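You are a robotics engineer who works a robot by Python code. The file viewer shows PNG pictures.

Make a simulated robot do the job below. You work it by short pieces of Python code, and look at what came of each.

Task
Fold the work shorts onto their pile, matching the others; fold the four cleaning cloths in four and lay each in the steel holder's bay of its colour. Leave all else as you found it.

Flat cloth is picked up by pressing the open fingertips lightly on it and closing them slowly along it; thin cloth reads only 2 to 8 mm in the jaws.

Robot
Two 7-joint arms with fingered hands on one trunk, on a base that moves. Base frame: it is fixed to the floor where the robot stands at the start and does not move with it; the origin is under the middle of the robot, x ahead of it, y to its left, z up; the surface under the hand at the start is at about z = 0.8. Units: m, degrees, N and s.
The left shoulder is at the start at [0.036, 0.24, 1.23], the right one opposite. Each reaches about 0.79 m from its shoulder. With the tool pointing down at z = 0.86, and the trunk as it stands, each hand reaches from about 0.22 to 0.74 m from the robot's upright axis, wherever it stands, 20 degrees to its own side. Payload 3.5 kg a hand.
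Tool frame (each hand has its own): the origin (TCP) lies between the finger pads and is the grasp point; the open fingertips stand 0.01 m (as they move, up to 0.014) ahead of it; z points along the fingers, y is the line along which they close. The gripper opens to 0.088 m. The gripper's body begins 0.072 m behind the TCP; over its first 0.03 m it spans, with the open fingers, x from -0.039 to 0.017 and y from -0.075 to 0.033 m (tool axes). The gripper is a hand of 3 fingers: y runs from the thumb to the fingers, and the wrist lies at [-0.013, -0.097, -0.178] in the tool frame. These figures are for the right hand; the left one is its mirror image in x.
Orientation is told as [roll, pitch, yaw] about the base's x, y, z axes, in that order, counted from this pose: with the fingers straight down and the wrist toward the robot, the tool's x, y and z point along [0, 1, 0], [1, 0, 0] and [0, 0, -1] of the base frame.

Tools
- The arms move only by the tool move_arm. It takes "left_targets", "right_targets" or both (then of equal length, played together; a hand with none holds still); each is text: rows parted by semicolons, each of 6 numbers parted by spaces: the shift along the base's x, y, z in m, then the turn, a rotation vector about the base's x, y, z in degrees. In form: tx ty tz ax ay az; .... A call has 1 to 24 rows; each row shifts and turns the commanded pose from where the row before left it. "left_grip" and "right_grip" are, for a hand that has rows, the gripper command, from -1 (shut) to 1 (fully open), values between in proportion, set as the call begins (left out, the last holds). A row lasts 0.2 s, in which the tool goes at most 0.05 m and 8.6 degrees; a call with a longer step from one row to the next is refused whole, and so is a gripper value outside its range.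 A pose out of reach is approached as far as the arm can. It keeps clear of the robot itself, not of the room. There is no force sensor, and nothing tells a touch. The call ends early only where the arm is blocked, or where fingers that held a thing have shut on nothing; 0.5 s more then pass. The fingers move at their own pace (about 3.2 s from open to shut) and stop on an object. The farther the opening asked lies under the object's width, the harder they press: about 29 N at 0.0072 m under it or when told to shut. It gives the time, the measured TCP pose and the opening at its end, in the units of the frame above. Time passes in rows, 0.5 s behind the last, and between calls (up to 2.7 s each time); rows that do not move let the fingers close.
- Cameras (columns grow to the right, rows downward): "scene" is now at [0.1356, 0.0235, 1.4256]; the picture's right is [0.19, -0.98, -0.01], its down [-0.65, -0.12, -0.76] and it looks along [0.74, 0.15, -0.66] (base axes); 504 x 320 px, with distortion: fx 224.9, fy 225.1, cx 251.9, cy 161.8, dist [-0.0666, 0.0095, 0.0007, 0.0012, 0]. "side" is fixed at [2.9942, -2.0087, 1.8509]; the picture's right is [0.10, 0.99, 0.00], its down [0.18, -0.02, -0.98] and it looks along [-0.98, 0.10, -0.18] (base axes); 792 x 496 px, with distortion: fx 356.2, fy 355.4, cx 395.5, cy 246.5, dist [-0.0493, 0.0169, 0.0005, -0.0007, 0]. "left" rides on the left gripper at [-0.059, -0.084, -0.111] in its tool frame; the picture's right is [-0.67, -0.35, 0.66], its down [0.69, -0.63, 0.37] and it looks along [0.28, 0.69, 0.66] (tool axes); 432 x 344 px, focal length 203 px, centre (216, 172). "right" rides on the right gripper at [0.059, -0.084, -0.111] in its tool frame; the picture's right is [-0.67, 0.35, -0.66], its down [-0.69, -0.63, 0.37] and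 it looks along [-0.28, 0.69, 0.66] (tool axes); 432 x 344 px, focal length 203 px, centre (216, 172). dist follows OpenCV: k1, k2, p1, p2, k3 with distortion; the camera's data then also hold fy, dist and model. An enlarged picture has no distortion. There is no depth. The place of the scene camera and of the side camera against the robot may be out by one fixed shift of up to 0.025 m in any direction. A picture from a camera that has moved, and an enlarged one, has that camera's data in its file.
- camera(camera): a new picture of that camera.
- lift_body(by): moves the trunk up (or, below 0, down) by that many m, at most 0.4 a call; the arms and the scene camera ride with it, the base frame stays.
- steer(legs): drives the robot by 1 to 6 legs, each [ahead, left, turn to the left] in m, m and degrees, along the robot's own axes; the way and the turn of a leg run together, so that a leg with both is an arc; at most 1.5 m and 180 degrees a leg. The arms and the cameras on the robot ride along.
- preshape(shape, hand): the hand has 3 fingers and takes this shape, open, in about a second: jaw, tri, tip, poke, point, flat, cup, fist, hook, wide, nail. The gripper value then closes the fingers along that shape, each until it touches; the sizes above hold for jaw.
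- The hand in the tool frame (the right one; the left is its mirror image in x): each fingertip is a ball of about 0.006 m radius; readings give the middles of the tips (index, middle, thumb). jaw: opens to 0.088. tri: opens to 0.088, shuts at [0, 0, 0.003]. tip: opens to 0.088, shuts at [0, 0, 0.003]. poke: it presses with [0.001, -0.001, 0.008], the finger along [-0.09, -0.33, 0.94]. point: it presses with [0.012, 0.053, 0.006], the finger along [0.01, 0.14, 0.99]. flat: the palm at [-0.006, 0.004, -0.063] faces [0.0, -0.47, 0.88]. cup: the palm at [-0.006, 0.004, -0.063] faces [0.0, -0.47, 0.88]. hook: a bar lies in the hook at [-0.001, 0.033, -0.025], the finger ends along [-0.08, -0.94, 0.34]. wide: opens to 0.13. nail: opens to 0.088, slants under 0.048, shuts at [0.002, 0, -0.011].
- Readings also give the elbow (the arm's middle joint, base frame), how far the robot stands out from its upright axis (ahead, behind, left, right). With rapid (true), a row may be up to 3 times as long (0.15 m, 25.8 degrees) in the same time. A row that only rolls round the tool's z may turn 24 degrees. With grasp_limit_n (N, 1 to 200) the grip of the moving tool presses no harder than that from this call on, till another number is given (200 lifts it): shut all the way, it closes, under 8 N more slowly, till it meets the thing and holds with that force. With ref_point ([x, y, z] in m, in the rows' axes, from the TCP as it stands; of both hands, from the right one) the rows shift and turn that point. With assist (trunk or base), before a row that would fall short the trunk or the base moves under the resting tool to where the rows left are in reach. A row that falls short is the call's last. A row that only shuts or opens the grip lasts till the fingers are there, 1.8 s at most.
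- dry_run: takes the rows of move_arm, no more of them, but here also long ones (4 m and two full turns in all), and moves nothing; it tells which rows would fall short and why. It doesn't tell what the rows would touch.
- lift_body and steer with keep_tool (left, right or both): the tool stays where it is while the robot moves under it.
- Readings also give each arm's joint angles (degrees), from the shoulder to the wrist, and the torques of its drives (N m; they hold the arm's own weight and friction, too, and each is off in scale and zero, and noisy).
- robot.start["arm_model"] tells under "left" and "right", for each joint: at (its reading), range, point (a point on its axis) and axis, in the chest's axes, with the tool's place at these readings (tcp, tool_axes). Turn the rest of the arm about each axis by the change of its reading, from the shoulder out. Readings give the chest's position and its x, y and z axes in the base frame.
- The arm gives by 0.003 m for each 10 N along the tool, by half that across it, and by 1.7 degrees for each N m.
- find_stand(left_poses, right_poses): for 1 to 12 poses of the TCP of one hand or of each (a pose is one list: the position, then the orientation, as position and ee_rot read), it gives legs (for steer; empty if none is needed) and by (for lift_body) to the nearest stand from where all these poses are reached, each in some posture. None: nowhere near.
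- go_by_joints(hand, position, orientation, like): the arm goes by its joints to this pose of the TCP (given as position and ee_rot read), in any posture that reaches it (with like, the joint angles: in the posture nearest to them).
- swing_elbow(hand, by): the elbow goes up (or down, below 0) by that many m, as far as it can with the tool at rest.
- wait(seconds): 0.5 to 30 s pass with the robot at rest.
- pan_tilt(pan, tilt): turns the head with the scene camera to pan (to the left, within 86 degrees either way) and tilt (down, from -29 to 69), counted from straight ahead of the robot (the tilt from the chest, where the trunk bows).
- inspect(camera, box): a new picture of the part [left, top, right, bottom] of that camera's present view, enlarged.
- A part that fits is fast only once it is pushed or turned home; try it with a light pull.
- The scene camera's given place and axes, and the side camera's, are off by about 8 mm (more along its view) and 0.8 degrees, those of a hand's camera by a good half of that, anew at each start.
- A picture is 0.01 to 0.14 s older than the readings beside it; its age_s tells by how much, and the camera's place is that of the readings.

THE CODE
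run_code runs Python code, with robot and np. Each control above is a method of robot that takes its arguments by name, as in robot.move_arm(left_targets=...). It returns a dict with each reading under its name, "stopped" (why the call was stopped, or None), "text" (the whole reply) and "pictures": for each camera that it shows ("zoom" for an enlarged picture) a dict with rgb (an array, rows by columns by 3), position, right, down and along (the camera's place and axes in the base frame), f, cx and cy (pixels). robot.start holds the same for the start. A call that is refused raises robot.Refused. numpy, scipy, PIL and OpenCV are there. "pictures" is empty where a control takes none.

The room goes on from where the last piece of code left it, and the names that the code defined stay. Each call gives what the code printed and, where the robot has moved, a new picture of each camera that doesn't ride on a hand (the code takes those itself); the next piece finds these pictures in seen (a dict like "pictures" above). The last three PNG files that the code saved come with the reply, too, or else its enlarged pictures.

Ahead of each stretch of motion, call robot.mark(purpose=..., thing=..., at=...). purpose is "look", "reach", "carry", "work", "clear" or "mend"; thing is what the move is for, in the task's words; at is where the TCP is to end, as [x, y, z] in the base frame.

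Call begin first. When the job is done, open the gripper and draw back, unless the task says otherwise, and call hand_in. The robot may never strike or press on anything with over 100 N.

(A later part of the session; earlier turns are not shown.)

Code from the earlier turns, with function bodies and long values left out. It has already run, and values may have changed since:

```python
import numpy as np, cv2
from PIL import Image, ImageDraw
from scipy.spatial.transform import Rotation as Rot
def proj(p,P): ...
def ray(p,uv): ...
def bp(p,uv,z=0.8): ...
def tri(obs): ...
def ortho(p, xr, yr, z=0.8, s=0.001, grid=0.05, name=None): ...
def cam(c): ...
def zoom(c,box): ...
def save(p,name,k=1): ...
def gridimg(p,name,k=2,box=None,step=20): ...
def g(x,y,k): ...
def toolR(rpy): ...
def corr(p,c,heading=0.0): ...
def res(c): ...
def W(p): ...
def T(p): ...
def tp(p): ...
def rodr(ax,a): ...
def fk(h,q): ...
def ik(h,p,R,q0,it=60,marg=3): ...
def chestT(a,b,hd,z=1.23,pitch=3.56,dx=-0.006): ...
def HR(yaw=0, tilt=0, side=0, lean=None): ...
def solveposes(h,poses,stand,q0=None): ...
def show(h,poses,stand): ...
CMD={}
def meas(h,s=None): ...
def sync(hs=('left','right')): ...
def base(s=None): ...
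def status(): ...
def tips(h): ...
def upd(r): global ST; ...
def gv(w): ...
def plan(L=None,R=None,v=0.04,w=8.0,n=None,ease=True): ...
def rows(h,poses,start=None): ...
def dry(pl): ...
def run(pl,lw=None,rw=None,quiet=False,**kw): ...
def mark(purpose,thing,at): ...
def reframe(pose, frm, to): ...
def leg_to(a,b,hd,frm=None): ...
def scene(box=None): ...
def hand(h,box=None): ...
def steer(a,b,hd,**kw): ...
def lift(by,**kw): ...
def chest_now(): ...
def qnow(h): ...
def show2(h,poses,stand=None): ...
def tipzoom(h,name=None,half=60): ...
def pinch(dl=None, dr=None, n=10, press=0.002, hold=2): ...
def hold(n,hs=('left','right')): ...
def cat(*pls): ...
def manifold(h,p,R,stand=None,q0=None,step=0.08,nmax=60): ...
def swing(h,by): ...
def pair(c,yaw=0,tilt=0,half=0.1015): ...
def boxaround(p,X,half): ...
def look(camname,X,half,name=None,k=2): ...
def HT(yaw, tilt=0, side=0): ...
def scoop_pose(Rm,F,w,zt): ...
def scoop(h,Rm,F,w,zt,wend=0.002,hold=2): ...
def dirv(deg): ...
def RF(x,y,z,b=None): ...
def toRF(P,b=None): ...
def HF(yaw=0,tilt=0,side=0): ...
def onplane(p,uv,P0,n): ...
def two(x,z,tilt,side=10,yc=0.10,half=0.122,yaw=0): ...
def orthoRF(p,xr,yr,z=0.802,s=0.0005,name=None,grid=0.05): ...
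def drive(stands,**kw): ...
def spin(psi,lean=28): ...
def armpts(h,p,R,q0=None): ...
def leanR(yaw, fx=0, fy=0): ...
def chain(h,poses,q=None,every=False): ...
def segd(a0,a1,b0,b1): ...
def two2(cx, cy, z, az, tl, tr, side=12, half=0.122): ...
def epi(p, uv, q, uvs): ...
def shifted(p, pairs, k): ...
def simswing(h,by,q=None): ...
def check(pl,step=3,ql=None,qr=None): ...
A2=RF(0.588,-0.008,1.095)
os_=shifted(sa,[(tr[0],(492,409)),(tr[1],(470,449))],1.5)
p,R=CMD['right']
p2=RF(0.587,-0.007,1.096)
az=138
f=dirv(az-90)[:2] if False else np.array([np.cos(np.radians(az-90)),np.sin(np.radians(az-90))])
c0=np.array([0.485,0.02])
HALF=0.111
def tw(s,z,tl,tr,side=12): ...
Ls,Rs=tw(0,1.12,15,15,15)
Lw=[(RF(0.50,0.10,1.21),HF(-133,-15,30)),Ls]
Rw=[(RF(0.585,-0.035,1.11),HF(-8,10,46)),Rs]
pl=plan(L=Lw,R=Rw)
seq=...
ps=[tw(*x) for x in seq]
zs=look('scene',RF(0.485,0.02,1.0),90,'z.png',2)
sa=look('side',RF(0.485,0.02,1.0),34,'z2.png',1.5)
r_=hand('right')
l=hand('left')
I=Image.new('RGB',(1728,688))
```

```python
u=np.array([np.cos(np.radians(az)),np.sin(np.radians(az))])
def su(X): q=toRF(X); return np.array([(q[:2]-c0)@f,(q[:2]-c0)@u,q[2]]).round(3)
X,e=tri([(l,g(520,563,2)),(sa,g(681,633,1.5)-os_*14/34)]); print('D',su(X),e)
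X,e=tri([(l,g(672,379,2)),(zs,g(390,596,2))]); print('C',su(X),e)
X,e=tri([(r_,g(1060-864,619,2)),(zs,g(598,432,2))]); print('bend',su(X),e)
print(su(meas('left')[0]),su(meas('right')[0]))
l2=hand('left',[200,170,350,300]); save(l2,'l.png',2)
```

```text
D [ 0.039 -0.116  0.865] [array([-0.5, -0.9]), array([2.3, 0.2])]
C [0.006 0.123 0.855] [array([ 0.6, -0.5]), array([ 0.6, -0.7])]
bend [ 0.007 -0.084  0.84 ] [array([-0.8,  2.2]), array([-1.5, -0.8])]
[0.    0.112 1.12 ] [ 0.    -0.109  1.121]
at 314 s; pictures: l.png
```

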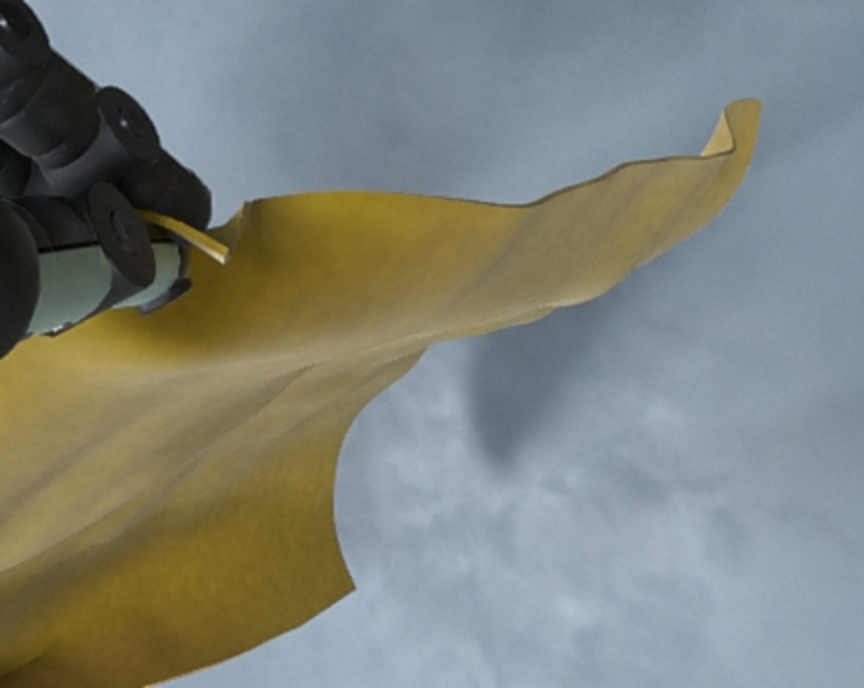

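```python
c,Rc=chest_now(); HALF=0.1125
seq=[(-0.06,1.09,15,12),(-0.05,1.057,12,10),(0.01,1.04,8,10),(0.07,1.0,8,10),(0.135,0.925,8,12)]
ps=[tw(*x) for x in seq]
pl=plan(L=[p[0] for p in ps],R=[p[1] for p in ps],v=0.025)
r=dry(pl); _=check(pl,4,qr=simswing('right',0.07))
if 'every row is in reach' in r['text']:
    mark('work','yellow cloth',ps[-1][1][0])
    swing('right',0.07)
    run(pl)
    zs=look('scene',RF(0.52,0.06,0.84),75,'z.png',2)
    r_=hand('right'); l=hand('left')
    I=Image.new('RGB',(1728,688)); I.paste(Image.fromarray(l['rgb']).resize((864,688),Image.BICUBIC),(0,0)); I.paste(Image.fromarray(r_['rgb']).resize((864,688),Image.BICUBIC),(864,0)); I.save('m.png')
```

```text
15 rows; dry: every row is in reach
left fingertips at the last pose, as now bent (base frame): [[0.686, 0.601, 0.923], [0.698, 0.591, 0.923], [0.694, 0.599, 0.924]]
right fingertips at the last pose, as now bent (base frame): [[0.865, 0.467, 0.924], [0.876, 0.455, 0.921], [0.865, 0.457, 0.922]]
0 d 0.223 arms 0.26 L 0.000 [106.  65. -63. 115. 152. -91. -33.] [0.31 0.41 1.25] R 0.000 [ 82.  57. -45.  95. 115. -69.  31.] [ 0.33 -0.41  1.15]
4 d 0.225 arms 0.25 L 0.000 [ 99.  61. -65. 121. 143. -83. -32.] [0.32 0.4  1.22] R 0.000 [ 76.  60. -46. 102. 110. -68.  31.] [ 0.31 -0.43  1.13]
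8 d 0.225 arms 0.25 L 0.000 [ 88.  67. -64. 110. 148. -89. -50.] [0.3  0.44 1.18] R 0.000 [ 80.  43. -51.  83. 104. -66.  25.] [ 0.36 -0.35  1.11]
12 d 0.225 arms 0.25 L 0.000 [ 79.  67. -65.  99. 145. -90. -64.] [0.3  0.45 1.15] R 0.000 [ 80.  28. -52.  62.  99. -58.  12.] [ 0.37 -0.28  1.08]
14 d 0.225 arms 0.25 L 0.000 [ 75.  65. -65.  94. 144. -90. -69.] [0.3  0.45 1.13] R 0.000 [ 79.  22. -51.  52.  99. -55.   4.] [ 0.37 -0.25  1.07]
t 315.0 base [ 0.097  0.41  22.1  ] chest z 1.1382 stopped None
  left [0.4335 0.6489 1.1201] off [-0.7  0.3  0.1] 0.3deg w 0.0 elbow [0.22  0.908 1.25 ] q [105.0, 66.5, -62.7, 113.5, 153.2, -92.9, -34.8]
  right [0.6411 0.574  1.1209] off [-1.9  1.   0.9] 0.3deg w 0.0 elbow [0.556 0.172 1.152] q [84.1, 54.0, -44.9, 92.5, 113.8, -69.3, 31.1]
t 318.8 base [ 0.097  0.41  22.1  ] chest z 1.1379 stopped None
  left [0.4775 0.7756 0.9253] off [-1.3 -0.5  0.3] 0.5deg w 0.0 elbow [0.201 0.936 1.131] q [75.2, 65.5, -63.9, 94.9, 144.1, -90.9, -68.4]
  right [0.6877 0.7016 0.9259] off [-2.6  2.1  0.9] 0.3deg w 0.0 elbow [0.533 0.315 1.065] q [79.1, 22.5, -50.9, 54.6, 97.6, -55.2, 5.7]
at 319 s; pictures: scene, side, z.png, m.png
```

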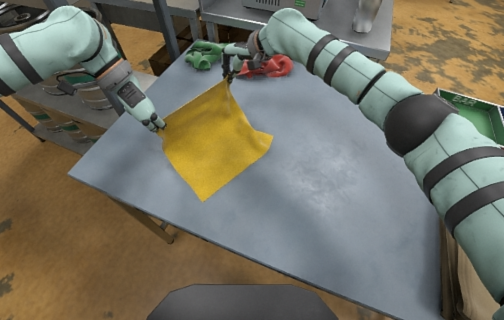

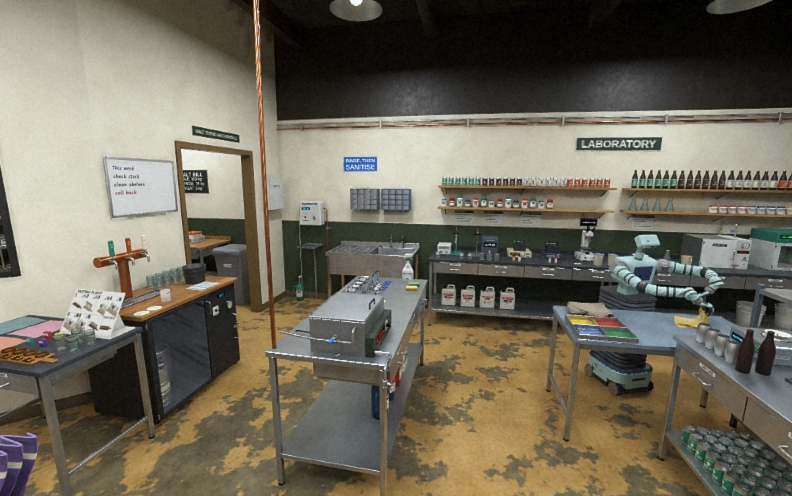

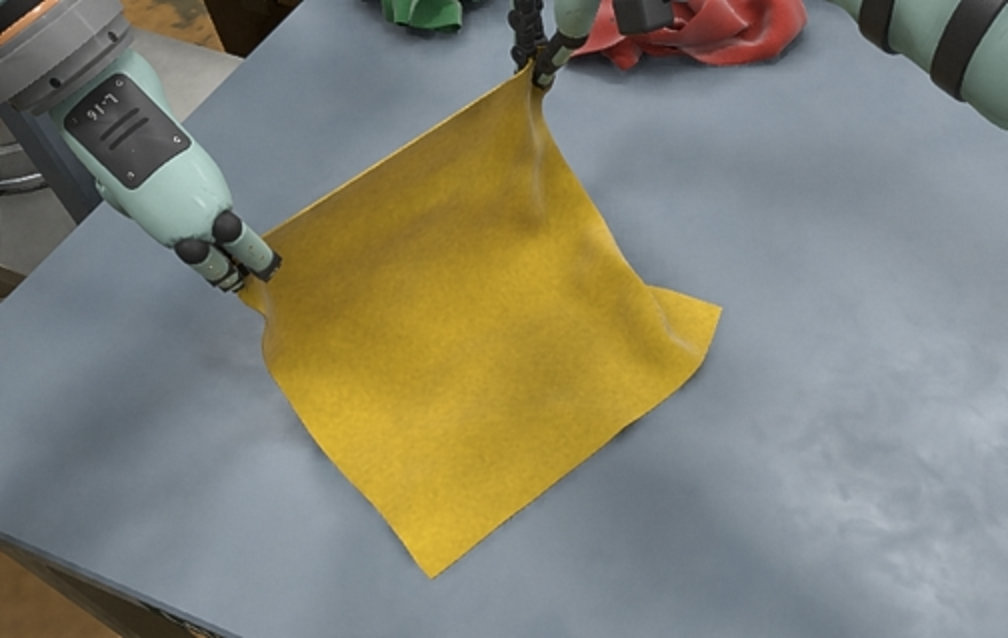

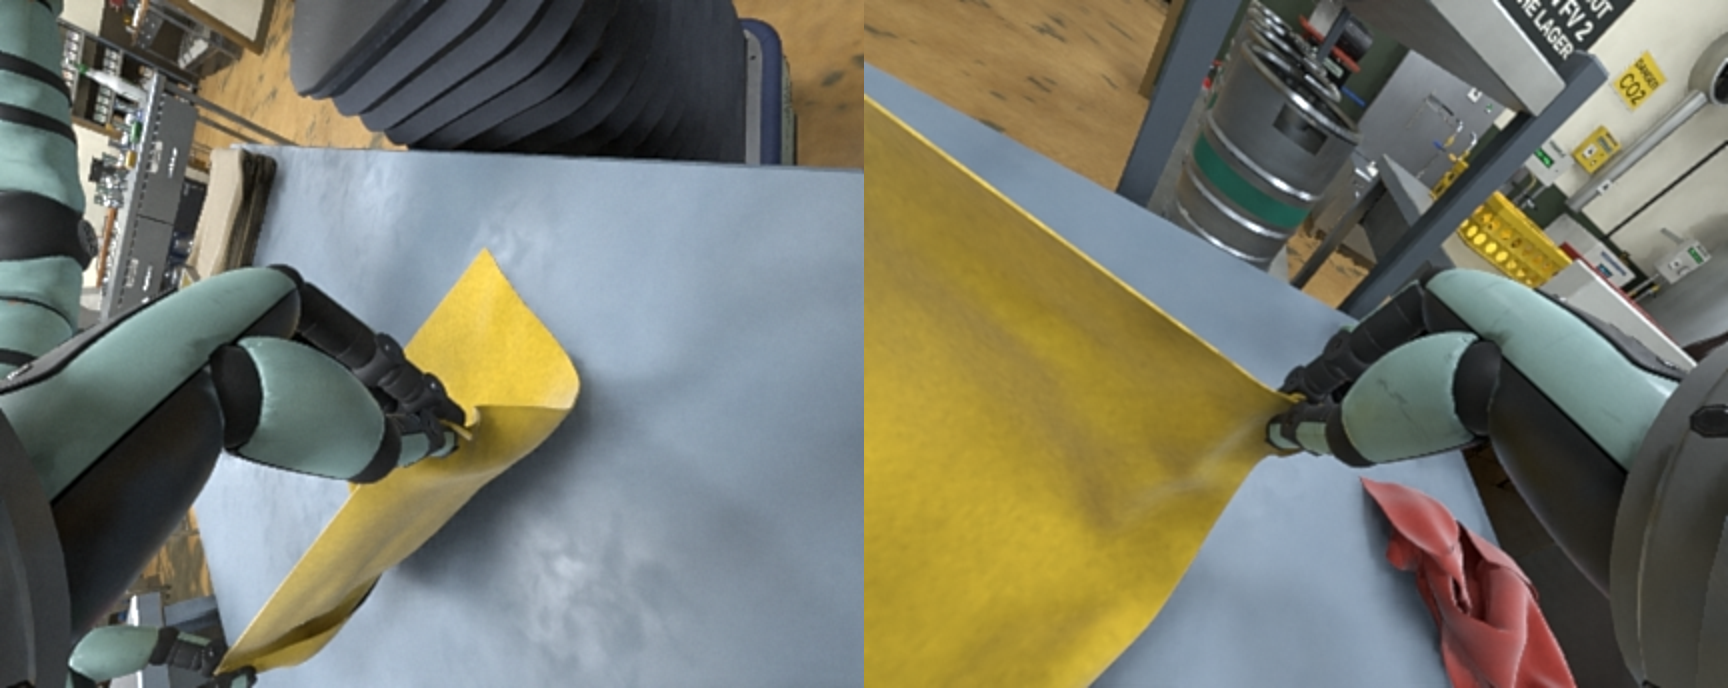

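```python
for n,uv,z in [('C',(431,578),0.802),('D',(722,309),0.803),('bend',(698,368),0.806),('mid',(560,478),0.802),('leftedge',(330,465),0.802),('Dedge',(648,286),0.803)]:
    print(n,su(bp(zs,g(*uv,2),z)))
print('C left cam',su(bp(l,g(486,248,2),0.802)),su(bp(l,g(545,320,2),0.802)))
X,e=tri([(zs,g(431,578,2)),(l,g(486,248,2))]); print(su(X),e)
```

```text
C [-0.016  0.141  0.802]
D [-0.016 -0.122  0.803]
bend [-0.036 -0.071  0.806]
mid [-0.025  0.046  0.802]
leftedge [0.086 0.134 0.802]
Dedge [ 0.035 -0.103  0.803]
C left cam [-0.018  0.141  0.802] [0.064 0.134 0.802]
[-0.016  0.141  0.803] [array([ 0.2, -0.2]), array([ 0.1, -0.1])]
at 319 s; pictures: none, as the robot has not moved
```

```python
c,Rc=chest_now()
def tw(s,z,tl,tr,side=12,du=0): return two2(*(c0+f*s+u*du),z,az,tl,tr,side,HALF)
seq=[(0.078,0.895,14,16,12,0.005),(0.032,0.852,20,21,11,0.010),(-0.003,0.821,22,22,10,0.012)]
ps=[tw(*x) for x in seq]
pl=plan(L=[p[0] for p in ps],R=[p[1] for p in ps],v=0.02)
r=dry(pl); _=check(pl,4)
if 'every row is in reach' in r['text']:
    mark('work','yellow cloth',ps[-1][1][0])
    run(pl)
    zs=look('scene',RF(0.52,0.06,0.81),62,'z.png',2)
    r_=hand('right'); l=hand('left')
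    I=Image.new('RGB',(1728,688)); I.paste(Image.fromarray(l['rgb']).resize((864,688),Image.BICUBIC),(0,0)); I.paste(Image.fromarray(r_['rgb']).resize((864,688),Image.BICUBIC),(864,0)); I.save('m.png')
    sa=look('side',RF(0.55,0.0,0.82),16,'z2.png',1.5)
```

```text
10 rows; dry: every row is in reach
left fingertips at the last pose, as now bent (base frame): [[0.593, 0.499, 0.819], [0.605, 0.49, 0.818], [0.6, 0.497, 0.821]]
right fingertips at the last pose, as now bent (base frame): [[0.772, 0.365, 0.82], [0.783, 0.353, 0.818], [0.772, 0.356, 0.817]]
0 d 0.225 arms 0.25 L 0.000 [ 75.  65. -64.  97. 141. -89. -67.] [0.3  0.45 1.13] R 0.000 [ 77.  24. -51.  57.  97. -54.   6.] [ 0.37 -0.26  1.06]
4 d 0.225 arms 0.25 L 0.000 [ 73.  63. -69. 112. 121. -78. -53.] [0.3  0.44 1.11] R 0.000 [ 63.  36. -51.  80.  87. -44.  10.] [ 0.33 -0.34  1.01]
8 d 0.225 arms 0.25 L 0.000 [ 72.  54. -76. 118. 102. -75. -36.] [0.32 0.41 1.08] R 0.000 [ 50.  41. -50.  90.  78. -34.   6.] [ 0.28 -0.39  0.97]
9 d 0.225 arms 0.25 L 0.000 [ 71.  53. -77. 119. 100. -76. -35.] [0.32 0.41 1.08] R 0.000 [ 49.  42. -50.  91.  78. -34.   6.] [ 0.28 -0.39  0.97]
t 321.2 base [ 0.097  0.41  22.1  ] chest z 1.1383 stopped None
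  left [0.4199 0.6494 0.8221] off [-0.6 -1.   1.1] 0.4deg w 0.0 elbow [0.241 0.906 1.081] q [72.1, 53.3, -77.2, 119.0, 99.9, -74.9, -34.5]
  right [0.6301 0.5743 0.8218] off [-2.   0.5  0.8] 0.3deg w 0.0 elbow [0.499 0.15  0.975] q [49.2, 42.5, -50.5, 91.6, 77.2, -32.9, 6.4]
at 321 s; pictures: scene, side, z.png, m.png, z2.png
```

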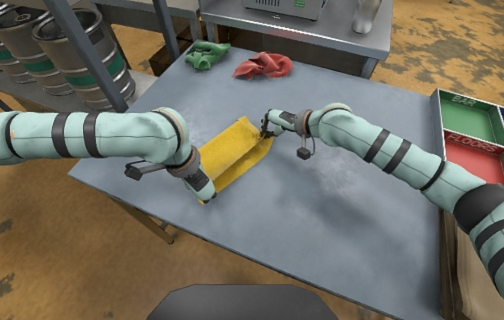

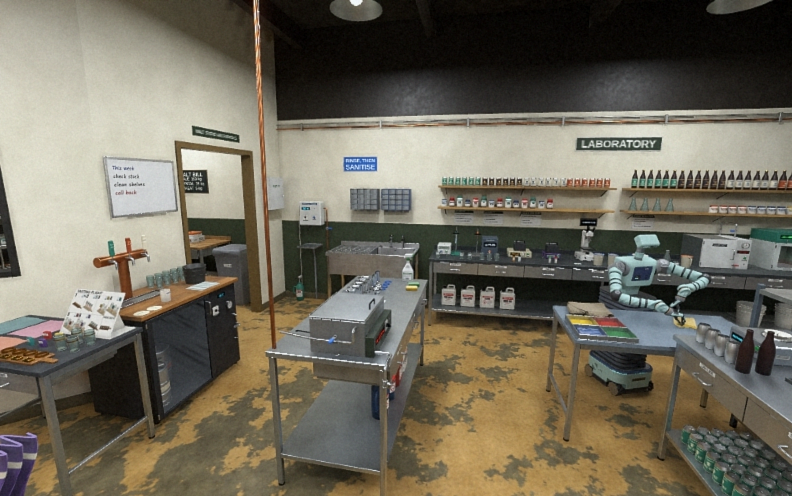

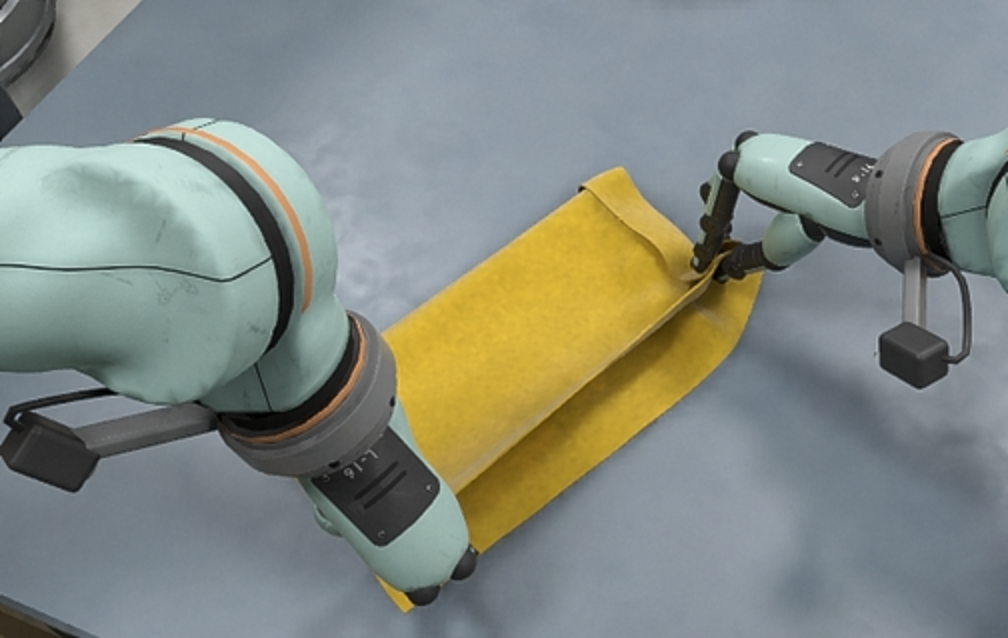

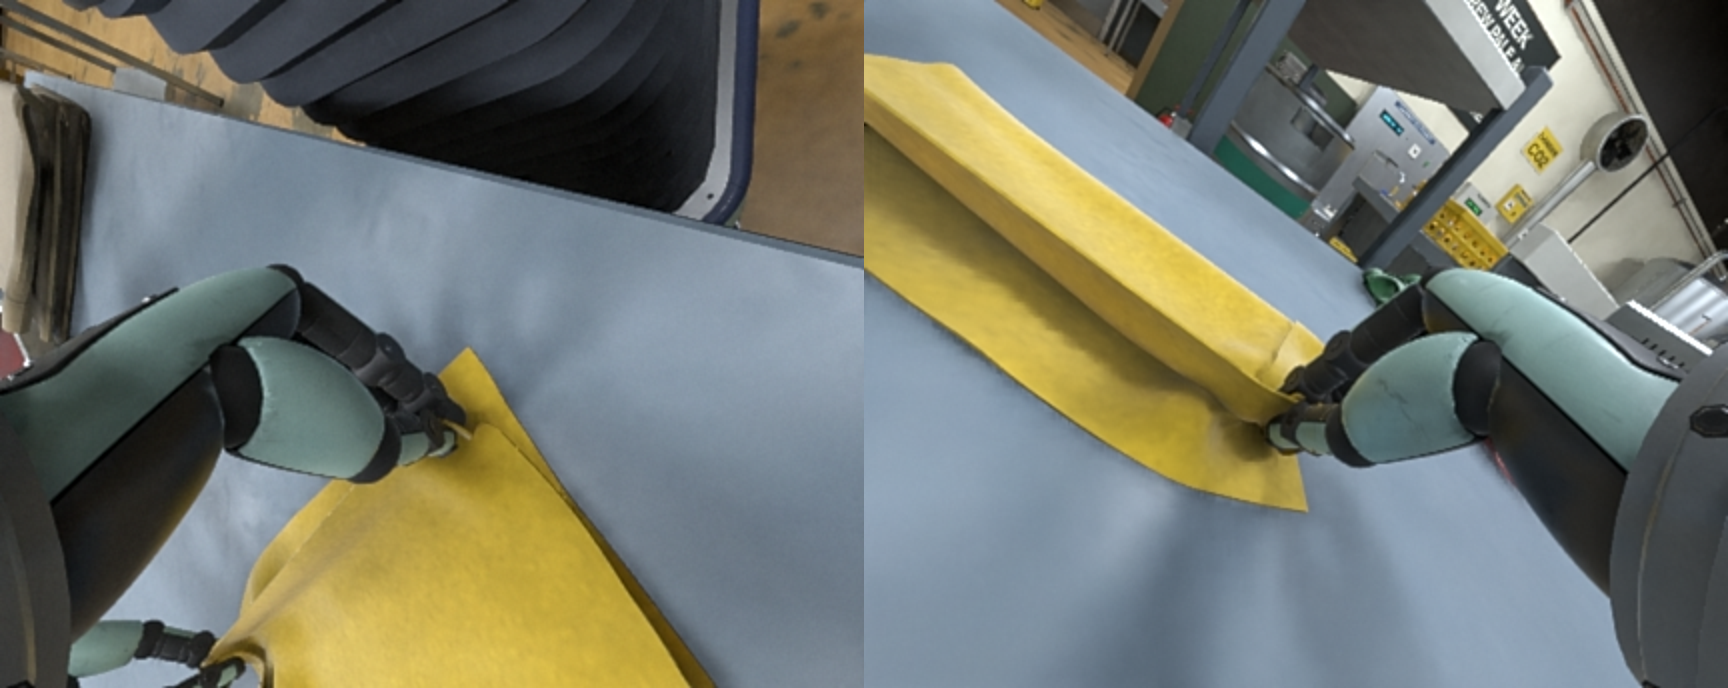

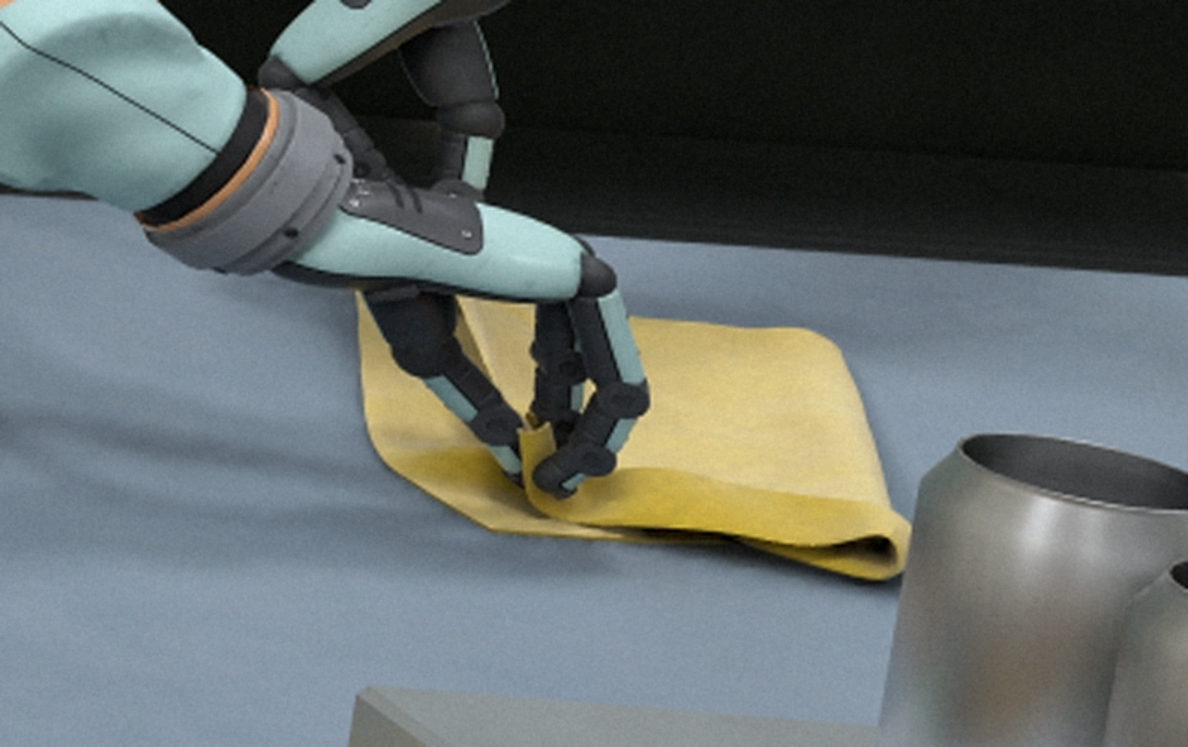

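```python
seq=[(-0.025,0.824,20,20,10,0.012),(-0.05,0.828,16,16,8,0.012)]
ps=[tw(*x) for x in seq]
Lw=[p[0] for p in ps]+[(RF(0.37,0.12,0.89),HF(-110,-8,5)),(RF(0.40,0.27,0.99),HF(-62,5,0))]
Rw=[p[1] for p in ps]+[(RF(0.54,-0.085,0.87),HF(25,14,6)),(RF(0.575,-0.07,0.885),HF(-25,4,12))]
pl=cat(hold(4),plan(L=Lw,R=Rw,v=[0.015,0.015,0.035,0.045]))
r=dry(pl); _=check(pl,4)
if 'every row is in reach' in r['text']:
    mark('clear','yellow cloth',Rw[-1][0])
    run(pl,lw=0.026,rw=0.026)
    zs=look('scene',RF(0.52,0.06,0.81),55,'z.png',2)
    r_=hand('right'); save(r_,'r.png',2)
    sa=look('side',RF(0.55,0.0,0.82),16,'z2.png',1.5)
```

```text
18 rows; dry: every row is in reach
left fingertips at the last pose, as now bent (base frame): [[0.587, 0.662, 0.988], [0.6, 0.669, 0.985], [0.592, 0.667, 0.988]]
right fingertips at the last pose, as now bent (base frame): [[0.799, 0.344, 0.884], [0.791, 0.33, 0.881], [0.79, 0.341, 0.883]]
0 d 0.225 arms 0.25 L 0.000 [ 72.  53. -77. 119. 100. -75. -35.] [0.32 0.41 1.08] R 0.000 [ 49.  42. -51.  91.  78. -33.   6.] [ 0.28 -0.39  0.97]
4 d 0.225 arms 0.25 L 0.000 [ 72.  53. -77. 119. 100. -75. -34.] [0.32 0.4  1.08] R 0.000 [ 49.  43. -51.  92.  78. -34.   7.] [ 0.28 -0.4   0.98]
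8 d 0.236 arms 0.25 L 0.000 [ 72.  54. -75. 122. 105. -71. -27.] [0.32 0.41 1.08] R 0.000 [ 46.  49. -47. 106.  61. -48.  37.] [ 0.26 -0.42  0.98]
12 d 0.303 arms 0.30 L 0.000 [ 69.  80. -64. 129. 119. -60. -21.] [0.24 0.49 1.15] R 0.000 [ 48.  38. -41. 110.  47. -84.  81.] [ 0.28 -0.38  0.96]
16 d 0.385 arms 0.34 L 0.000 [ 63. 104. -58. 128. 135. -47. -25.] [0.13 0.52 1.22] R 0.000 [  52.   22.  -37.  101.   47. -116.  113.] [ 0.3  -0.3   0.94]
17 d 0.397 arms 0.35 L 0.000 [ 62. 107. -58. 127. 138. -45. -27.] [0.12 0.52 1.22] R 0.000 [  52.   20.  -36.   99.   47. -119.  116.] [ 0.3  -0.28  0.94]
t 326.5 base [ 0.097  0.41  22.1  ] chest z 1.1388 stopped None
  left [0.3639 0.8119 0.991 ] off [-1.9  1.4  1. ] 0.4deg w 0.0273 elbow [0.007 0.941 1.227] q [61.2, 107.4, -57.4, 127.4, 138.5, -45.1, -27.2]
  right [0.6554 0.5623 0.8863] off [-0.4  1.   1.3] 0.3deg w 0.0275 elbow [0.476 0.261 0.94 ] q [51.6, 18.8, -34.5, 98.9, 46.0, -120.1, 115.4]
at 327 s; pictures: scene, side, z.png, r.png, z2.png
```

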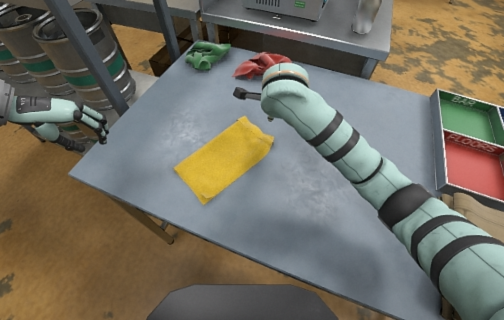

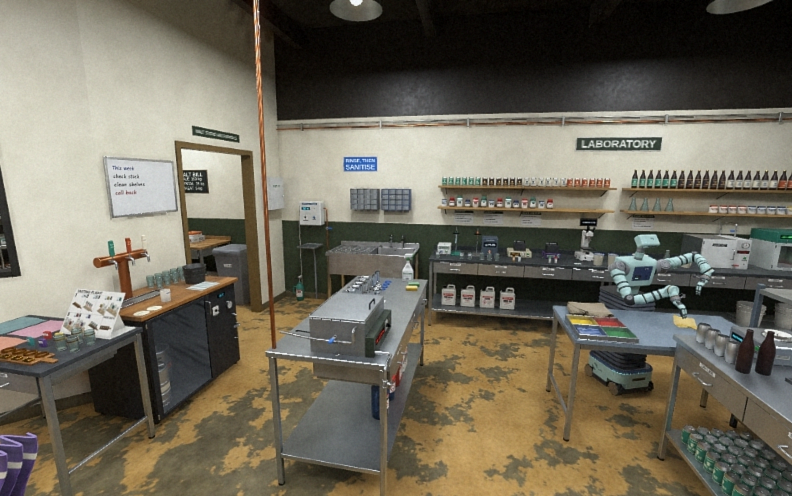

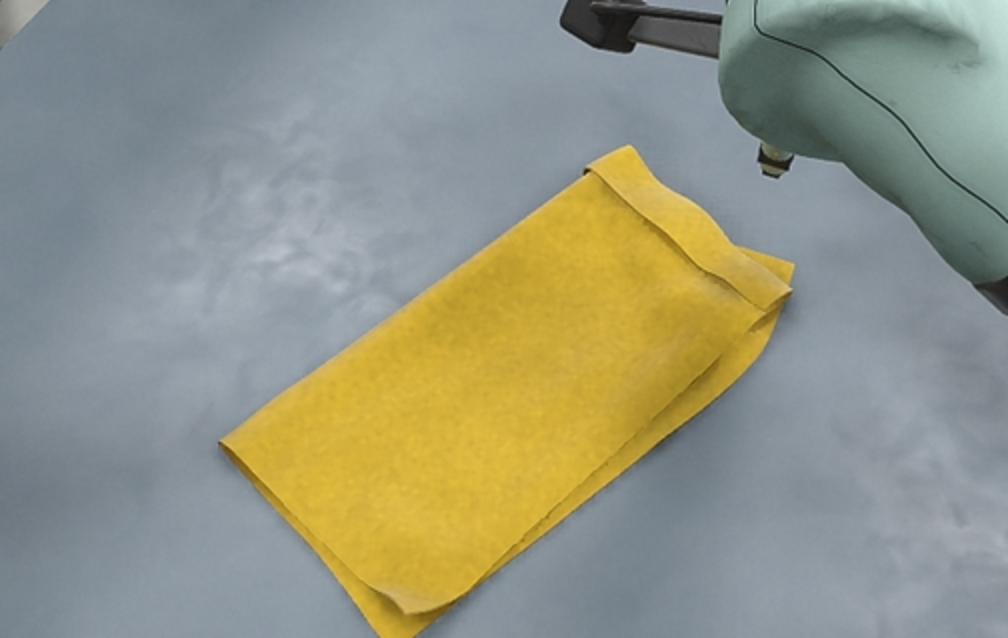

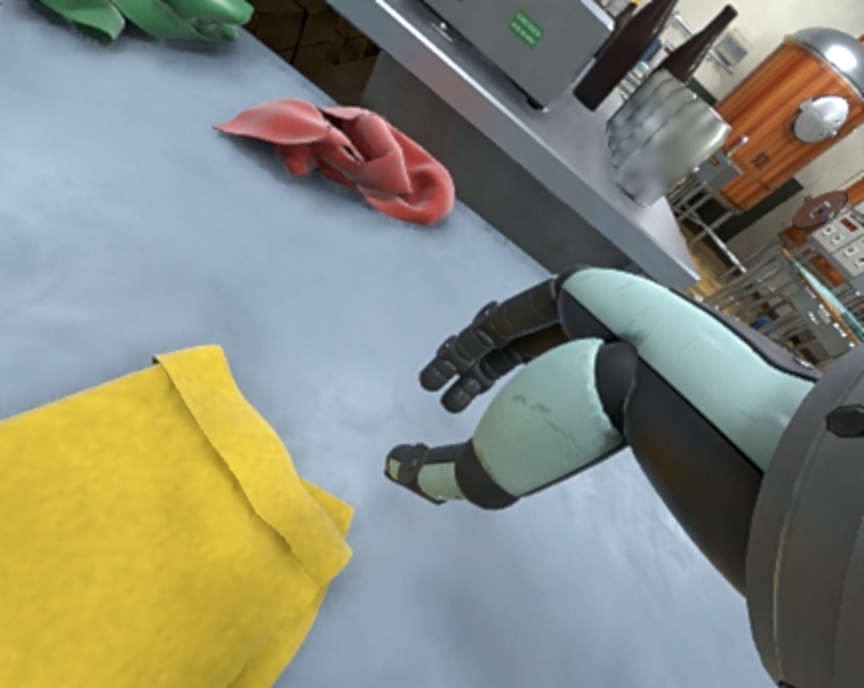

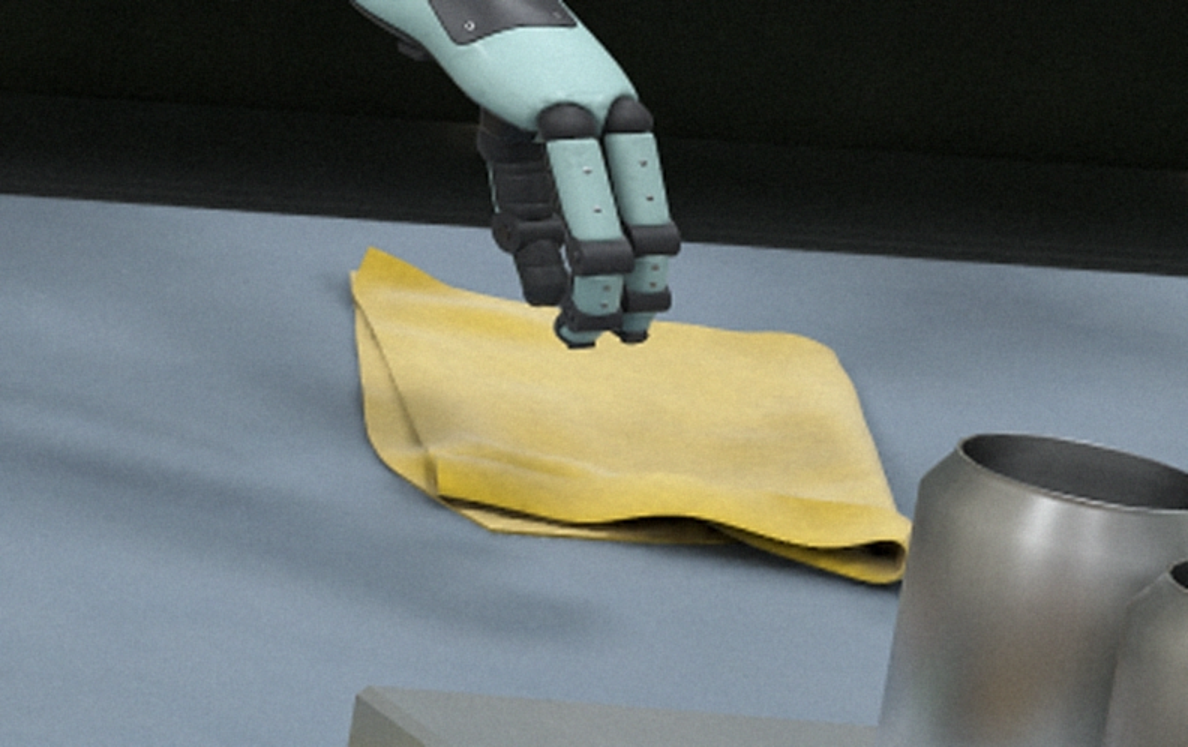

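```python
def orthoSU(p,sr,ur,z=0.805,s=0.0004,name=None,grid=0.02):
    b=base(); Rz=Rot.from_euler('z',-(b[2]+az-90),degrees=True); q=dict(p); q['position']=Rz.apply(p['position']-RF(c0[0],c0[1],0))
    for k in ('right','down','along'): q[k]=Rz.apply(p[k])
    return ortho(q,sr,ur,z=z,s=s,name=name,grid=grid)
zs=look('scene',RF(0.52,0.06,0.81),65)
orthoSU(zs,(-0.07,0.16),(-0.18,0.18),0.806,0.0003,'o.png')
orthoSU(r_,(-0.07,0.16),(-0.18,0.0),0.808,0.0003,'o2.png')
```

```text
at 327 s; pictures: o.png, o2.png
```

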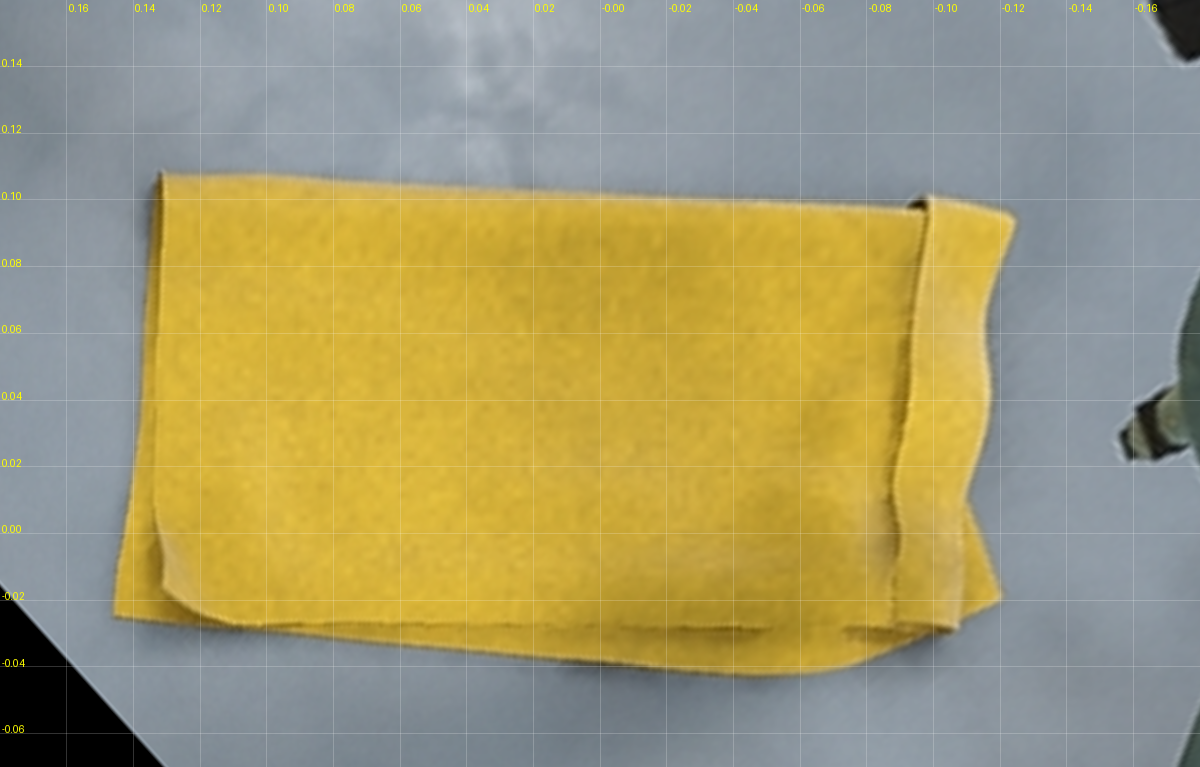

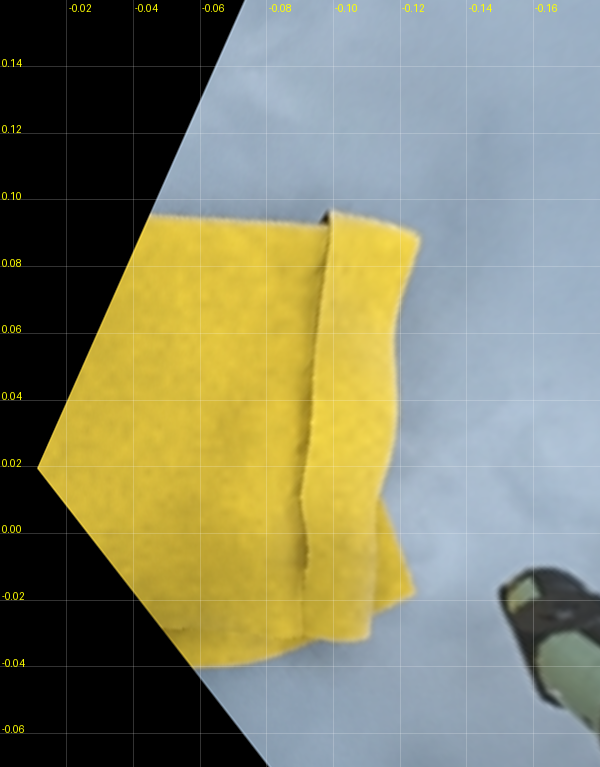

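```python
c,Rc=chest_now()
def SU(s,uu,z): return RF(*(c0+f*s+u*uu),z)
Pp=SU(0.031,0.006,0.8105); Rp=HF(135.5,0,-11)
Rw=[(RF(0.54,-0.04,0.89),HF(35,6,6)),(RF(0.505,0.015,0.875),HF(100,4,-6)),(Pp+[0,0,0.028],Rp),(Pp+[0,0,0.016],Rp)]
pl=plan(R=Rw); r=dry(pl); _=check(pl,5); chain('right',Rw+[(Pp,Rp)])
```

```text
22 rows; dry: every row is in reach
right fingertips at the last pose, as now bent (base frame): [[0.694, 0.459, 0.824], [0.703, 0.47, 0.827], [0.727, 0.437, 0.826]]
0 d 0.394 arms 0.35 L 0.000 [ 61. 106. -57. 127. 137. -45. -26.] [0.12 0.53 1.22] R 0.000 [  52.   21.  -36.  100.   46. -116.  112.] [ 0.3  -0.29  0.94]
5 d 0.367 arms 0.38 L 0.000 [ 61. 106. -57. 127. 137. -45. -26.] [0.12 0.53 1.22] R 0.000 [ 53.  34. -40. 105.  58. -87.  71.] [ 0.3  -0.35  0.97]
10 d 0.336 arms 0.35 L 0.000 [ 61. 106. -57. 127. 137. -45. -26.] [0.12 0.53 1.22] R 0.000 [ 57.  37. -43.  99.  81. -72.  22.] [ 0.31 -0.36  0.99]
15 d 0.302 arms 0.31 L 0.000 [ 61. 106. -57. 127. 137. -45. -26.] [0.12 0.53 1.22] R 0.000 [ 63.  30. -46.  86. 106. -80. -22.] [ 0.33 -0.32  1.  ]
20 d 0.286 arms 0.30 L 0.000 [ 61. 106. -57. 127. 137. -45. -26.] [0.12 0.53 1.22] R 0.000 [ 69.  17. -48.  63. 121. -99. -59.] [ 0.35 -0.24  1.01]
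21 d 0.294 arms 0.30 L 0.000 [ 61. 106. -57. 127. 137. -45. -26.] [0.12 0.53 1.22] R 0.000 [ 69.  15. -48.  60. 120. -99. -63.] [ 0.35 -0.23  1.01]
   right [ 0.54 -0.04  0.89] err 0.000/0.000 [ 55.  36. -41. 103.  68. -78.  50.] el [ 0.3  -0.36  0.98] wr [ 0.46 -0.13  1.05]
   right [0.505 0.015 0.875] err 0.000/0.000 [ 64.  29. -46.  84. 108. -82. -26.] el [ 0.33 -0.31  1.  ] wr [ 0.52 -0.09  1.05]
   right [0.501 0.047 0.838] err 0.000/0.000 [ 70.  16. -48.  62. 122. -99. -61.] el [ 0.35 -0.24  1.01] wr [ 0.56 -0.04  1.02]
   right [0.501 0.047 0.826] err 0.000/0.000 [ 69.  15. -48.  60. 121. -99. -63.] el [ 0.35 -0.23  1.01] wr [ 0.56 -0.04  1.  ]
   right [0.501 0.047 0.81 ] err 0.000/0.000 [ 68.  14. -49.  58. 119. -98. -65.] el [ 0.34 -0.23  1.  ] wr [ 0.56 -0.04  0.99]
at 327 s; pictures: scene, side
```

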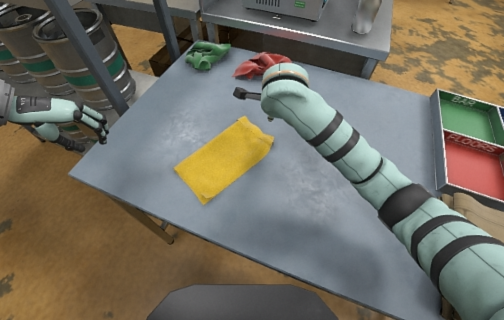

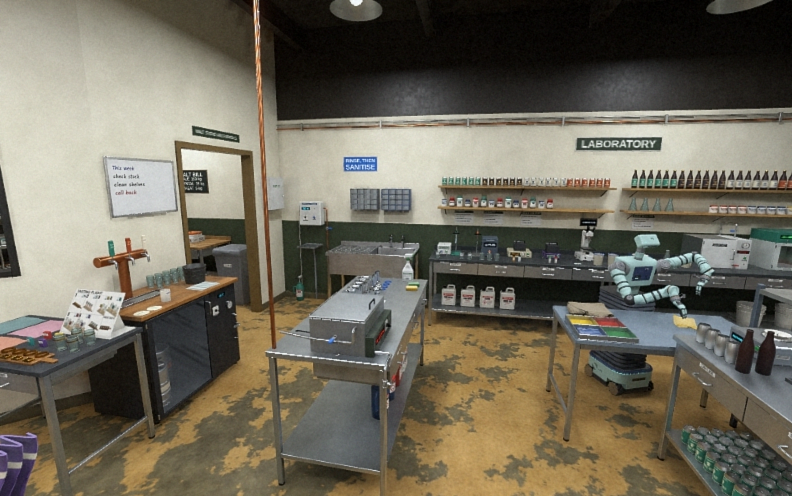

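```python
Rp=HF(135.5,0,-4)
Rw=[(RF(0.54,-0.04,0.89),HF(35,6,6)),(RF(0.505,0.015,0.875),HF(100,4,-2)),(Pp+[0,0,0.026],Rp),(Pp,Rp)]
pl=plan(R=Rw,v=[0.04,0.04,0.03,0.009]); r=dry(pl)
if 'every row is in reach' in r['text']:
    mark('reach','yellow cloth',Pp)
    run(pl,rw=0.066)
    pinch(dr=[0,0,0],n=12,press=0.001)
    tz=tipzoom('right','t.png',110)
    sa=look('side',RF(0.51,0.05,0.82),16,'z2.png',1.5)
    l=look('left',Pp,110,'l.png',2)
```

```text
24 rows; dry: every row is in reach
right fingertips at the last pose, as now bent (base frame): [[0.693, 0.458, 0.808], [0.703, 0.47, 0.81], [0.726, 0.437, 0.81]]
t 331.6 base [ 0.097  0.41  22.1  ] chest z 1.1381 stopped None
  left [0.364  0.8119 0.9903] off [-1.8  1.4  0.3] 0.4deg w 0.0273 elbow [0.008 0.94  1.227] q [61.3, 107.5, -57.4, 127.6, 138.4, -45.1, -27.1]
  right [0.5435 0.6428 0.8116] off [-0.   0.7  1.1] 0.3deg w 0.0651 elbow [0.496 0.349 1.011] q [71.3, 10.8, -47.9, 50.3, 122.5, -105.2, -60.3]
t 337.7 base [ 0.097  0.41  22.1  ] chest z 1.1381 stopped None
  left [0.3637 0.8117 0.9904] off [-2.   1.2  0.4] 0.5deg w 0.0273 elbow [0.008 0.94  1.227] q [61.3, 107.4, -57.4, 127.5, 138.4, -45.1, -27.1]
  right [0.5437 0.643  0.8127] off [0.2 0.9 3.2] 0.3deg w 0.0 elbow [0.497 0.35  1.012] q [71.5, 10.8, -47.9, 50.2, 122.5, -105.2, -60.3]
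at 338 s; pictures: scene, side, t.png, z2.png, l.png
```

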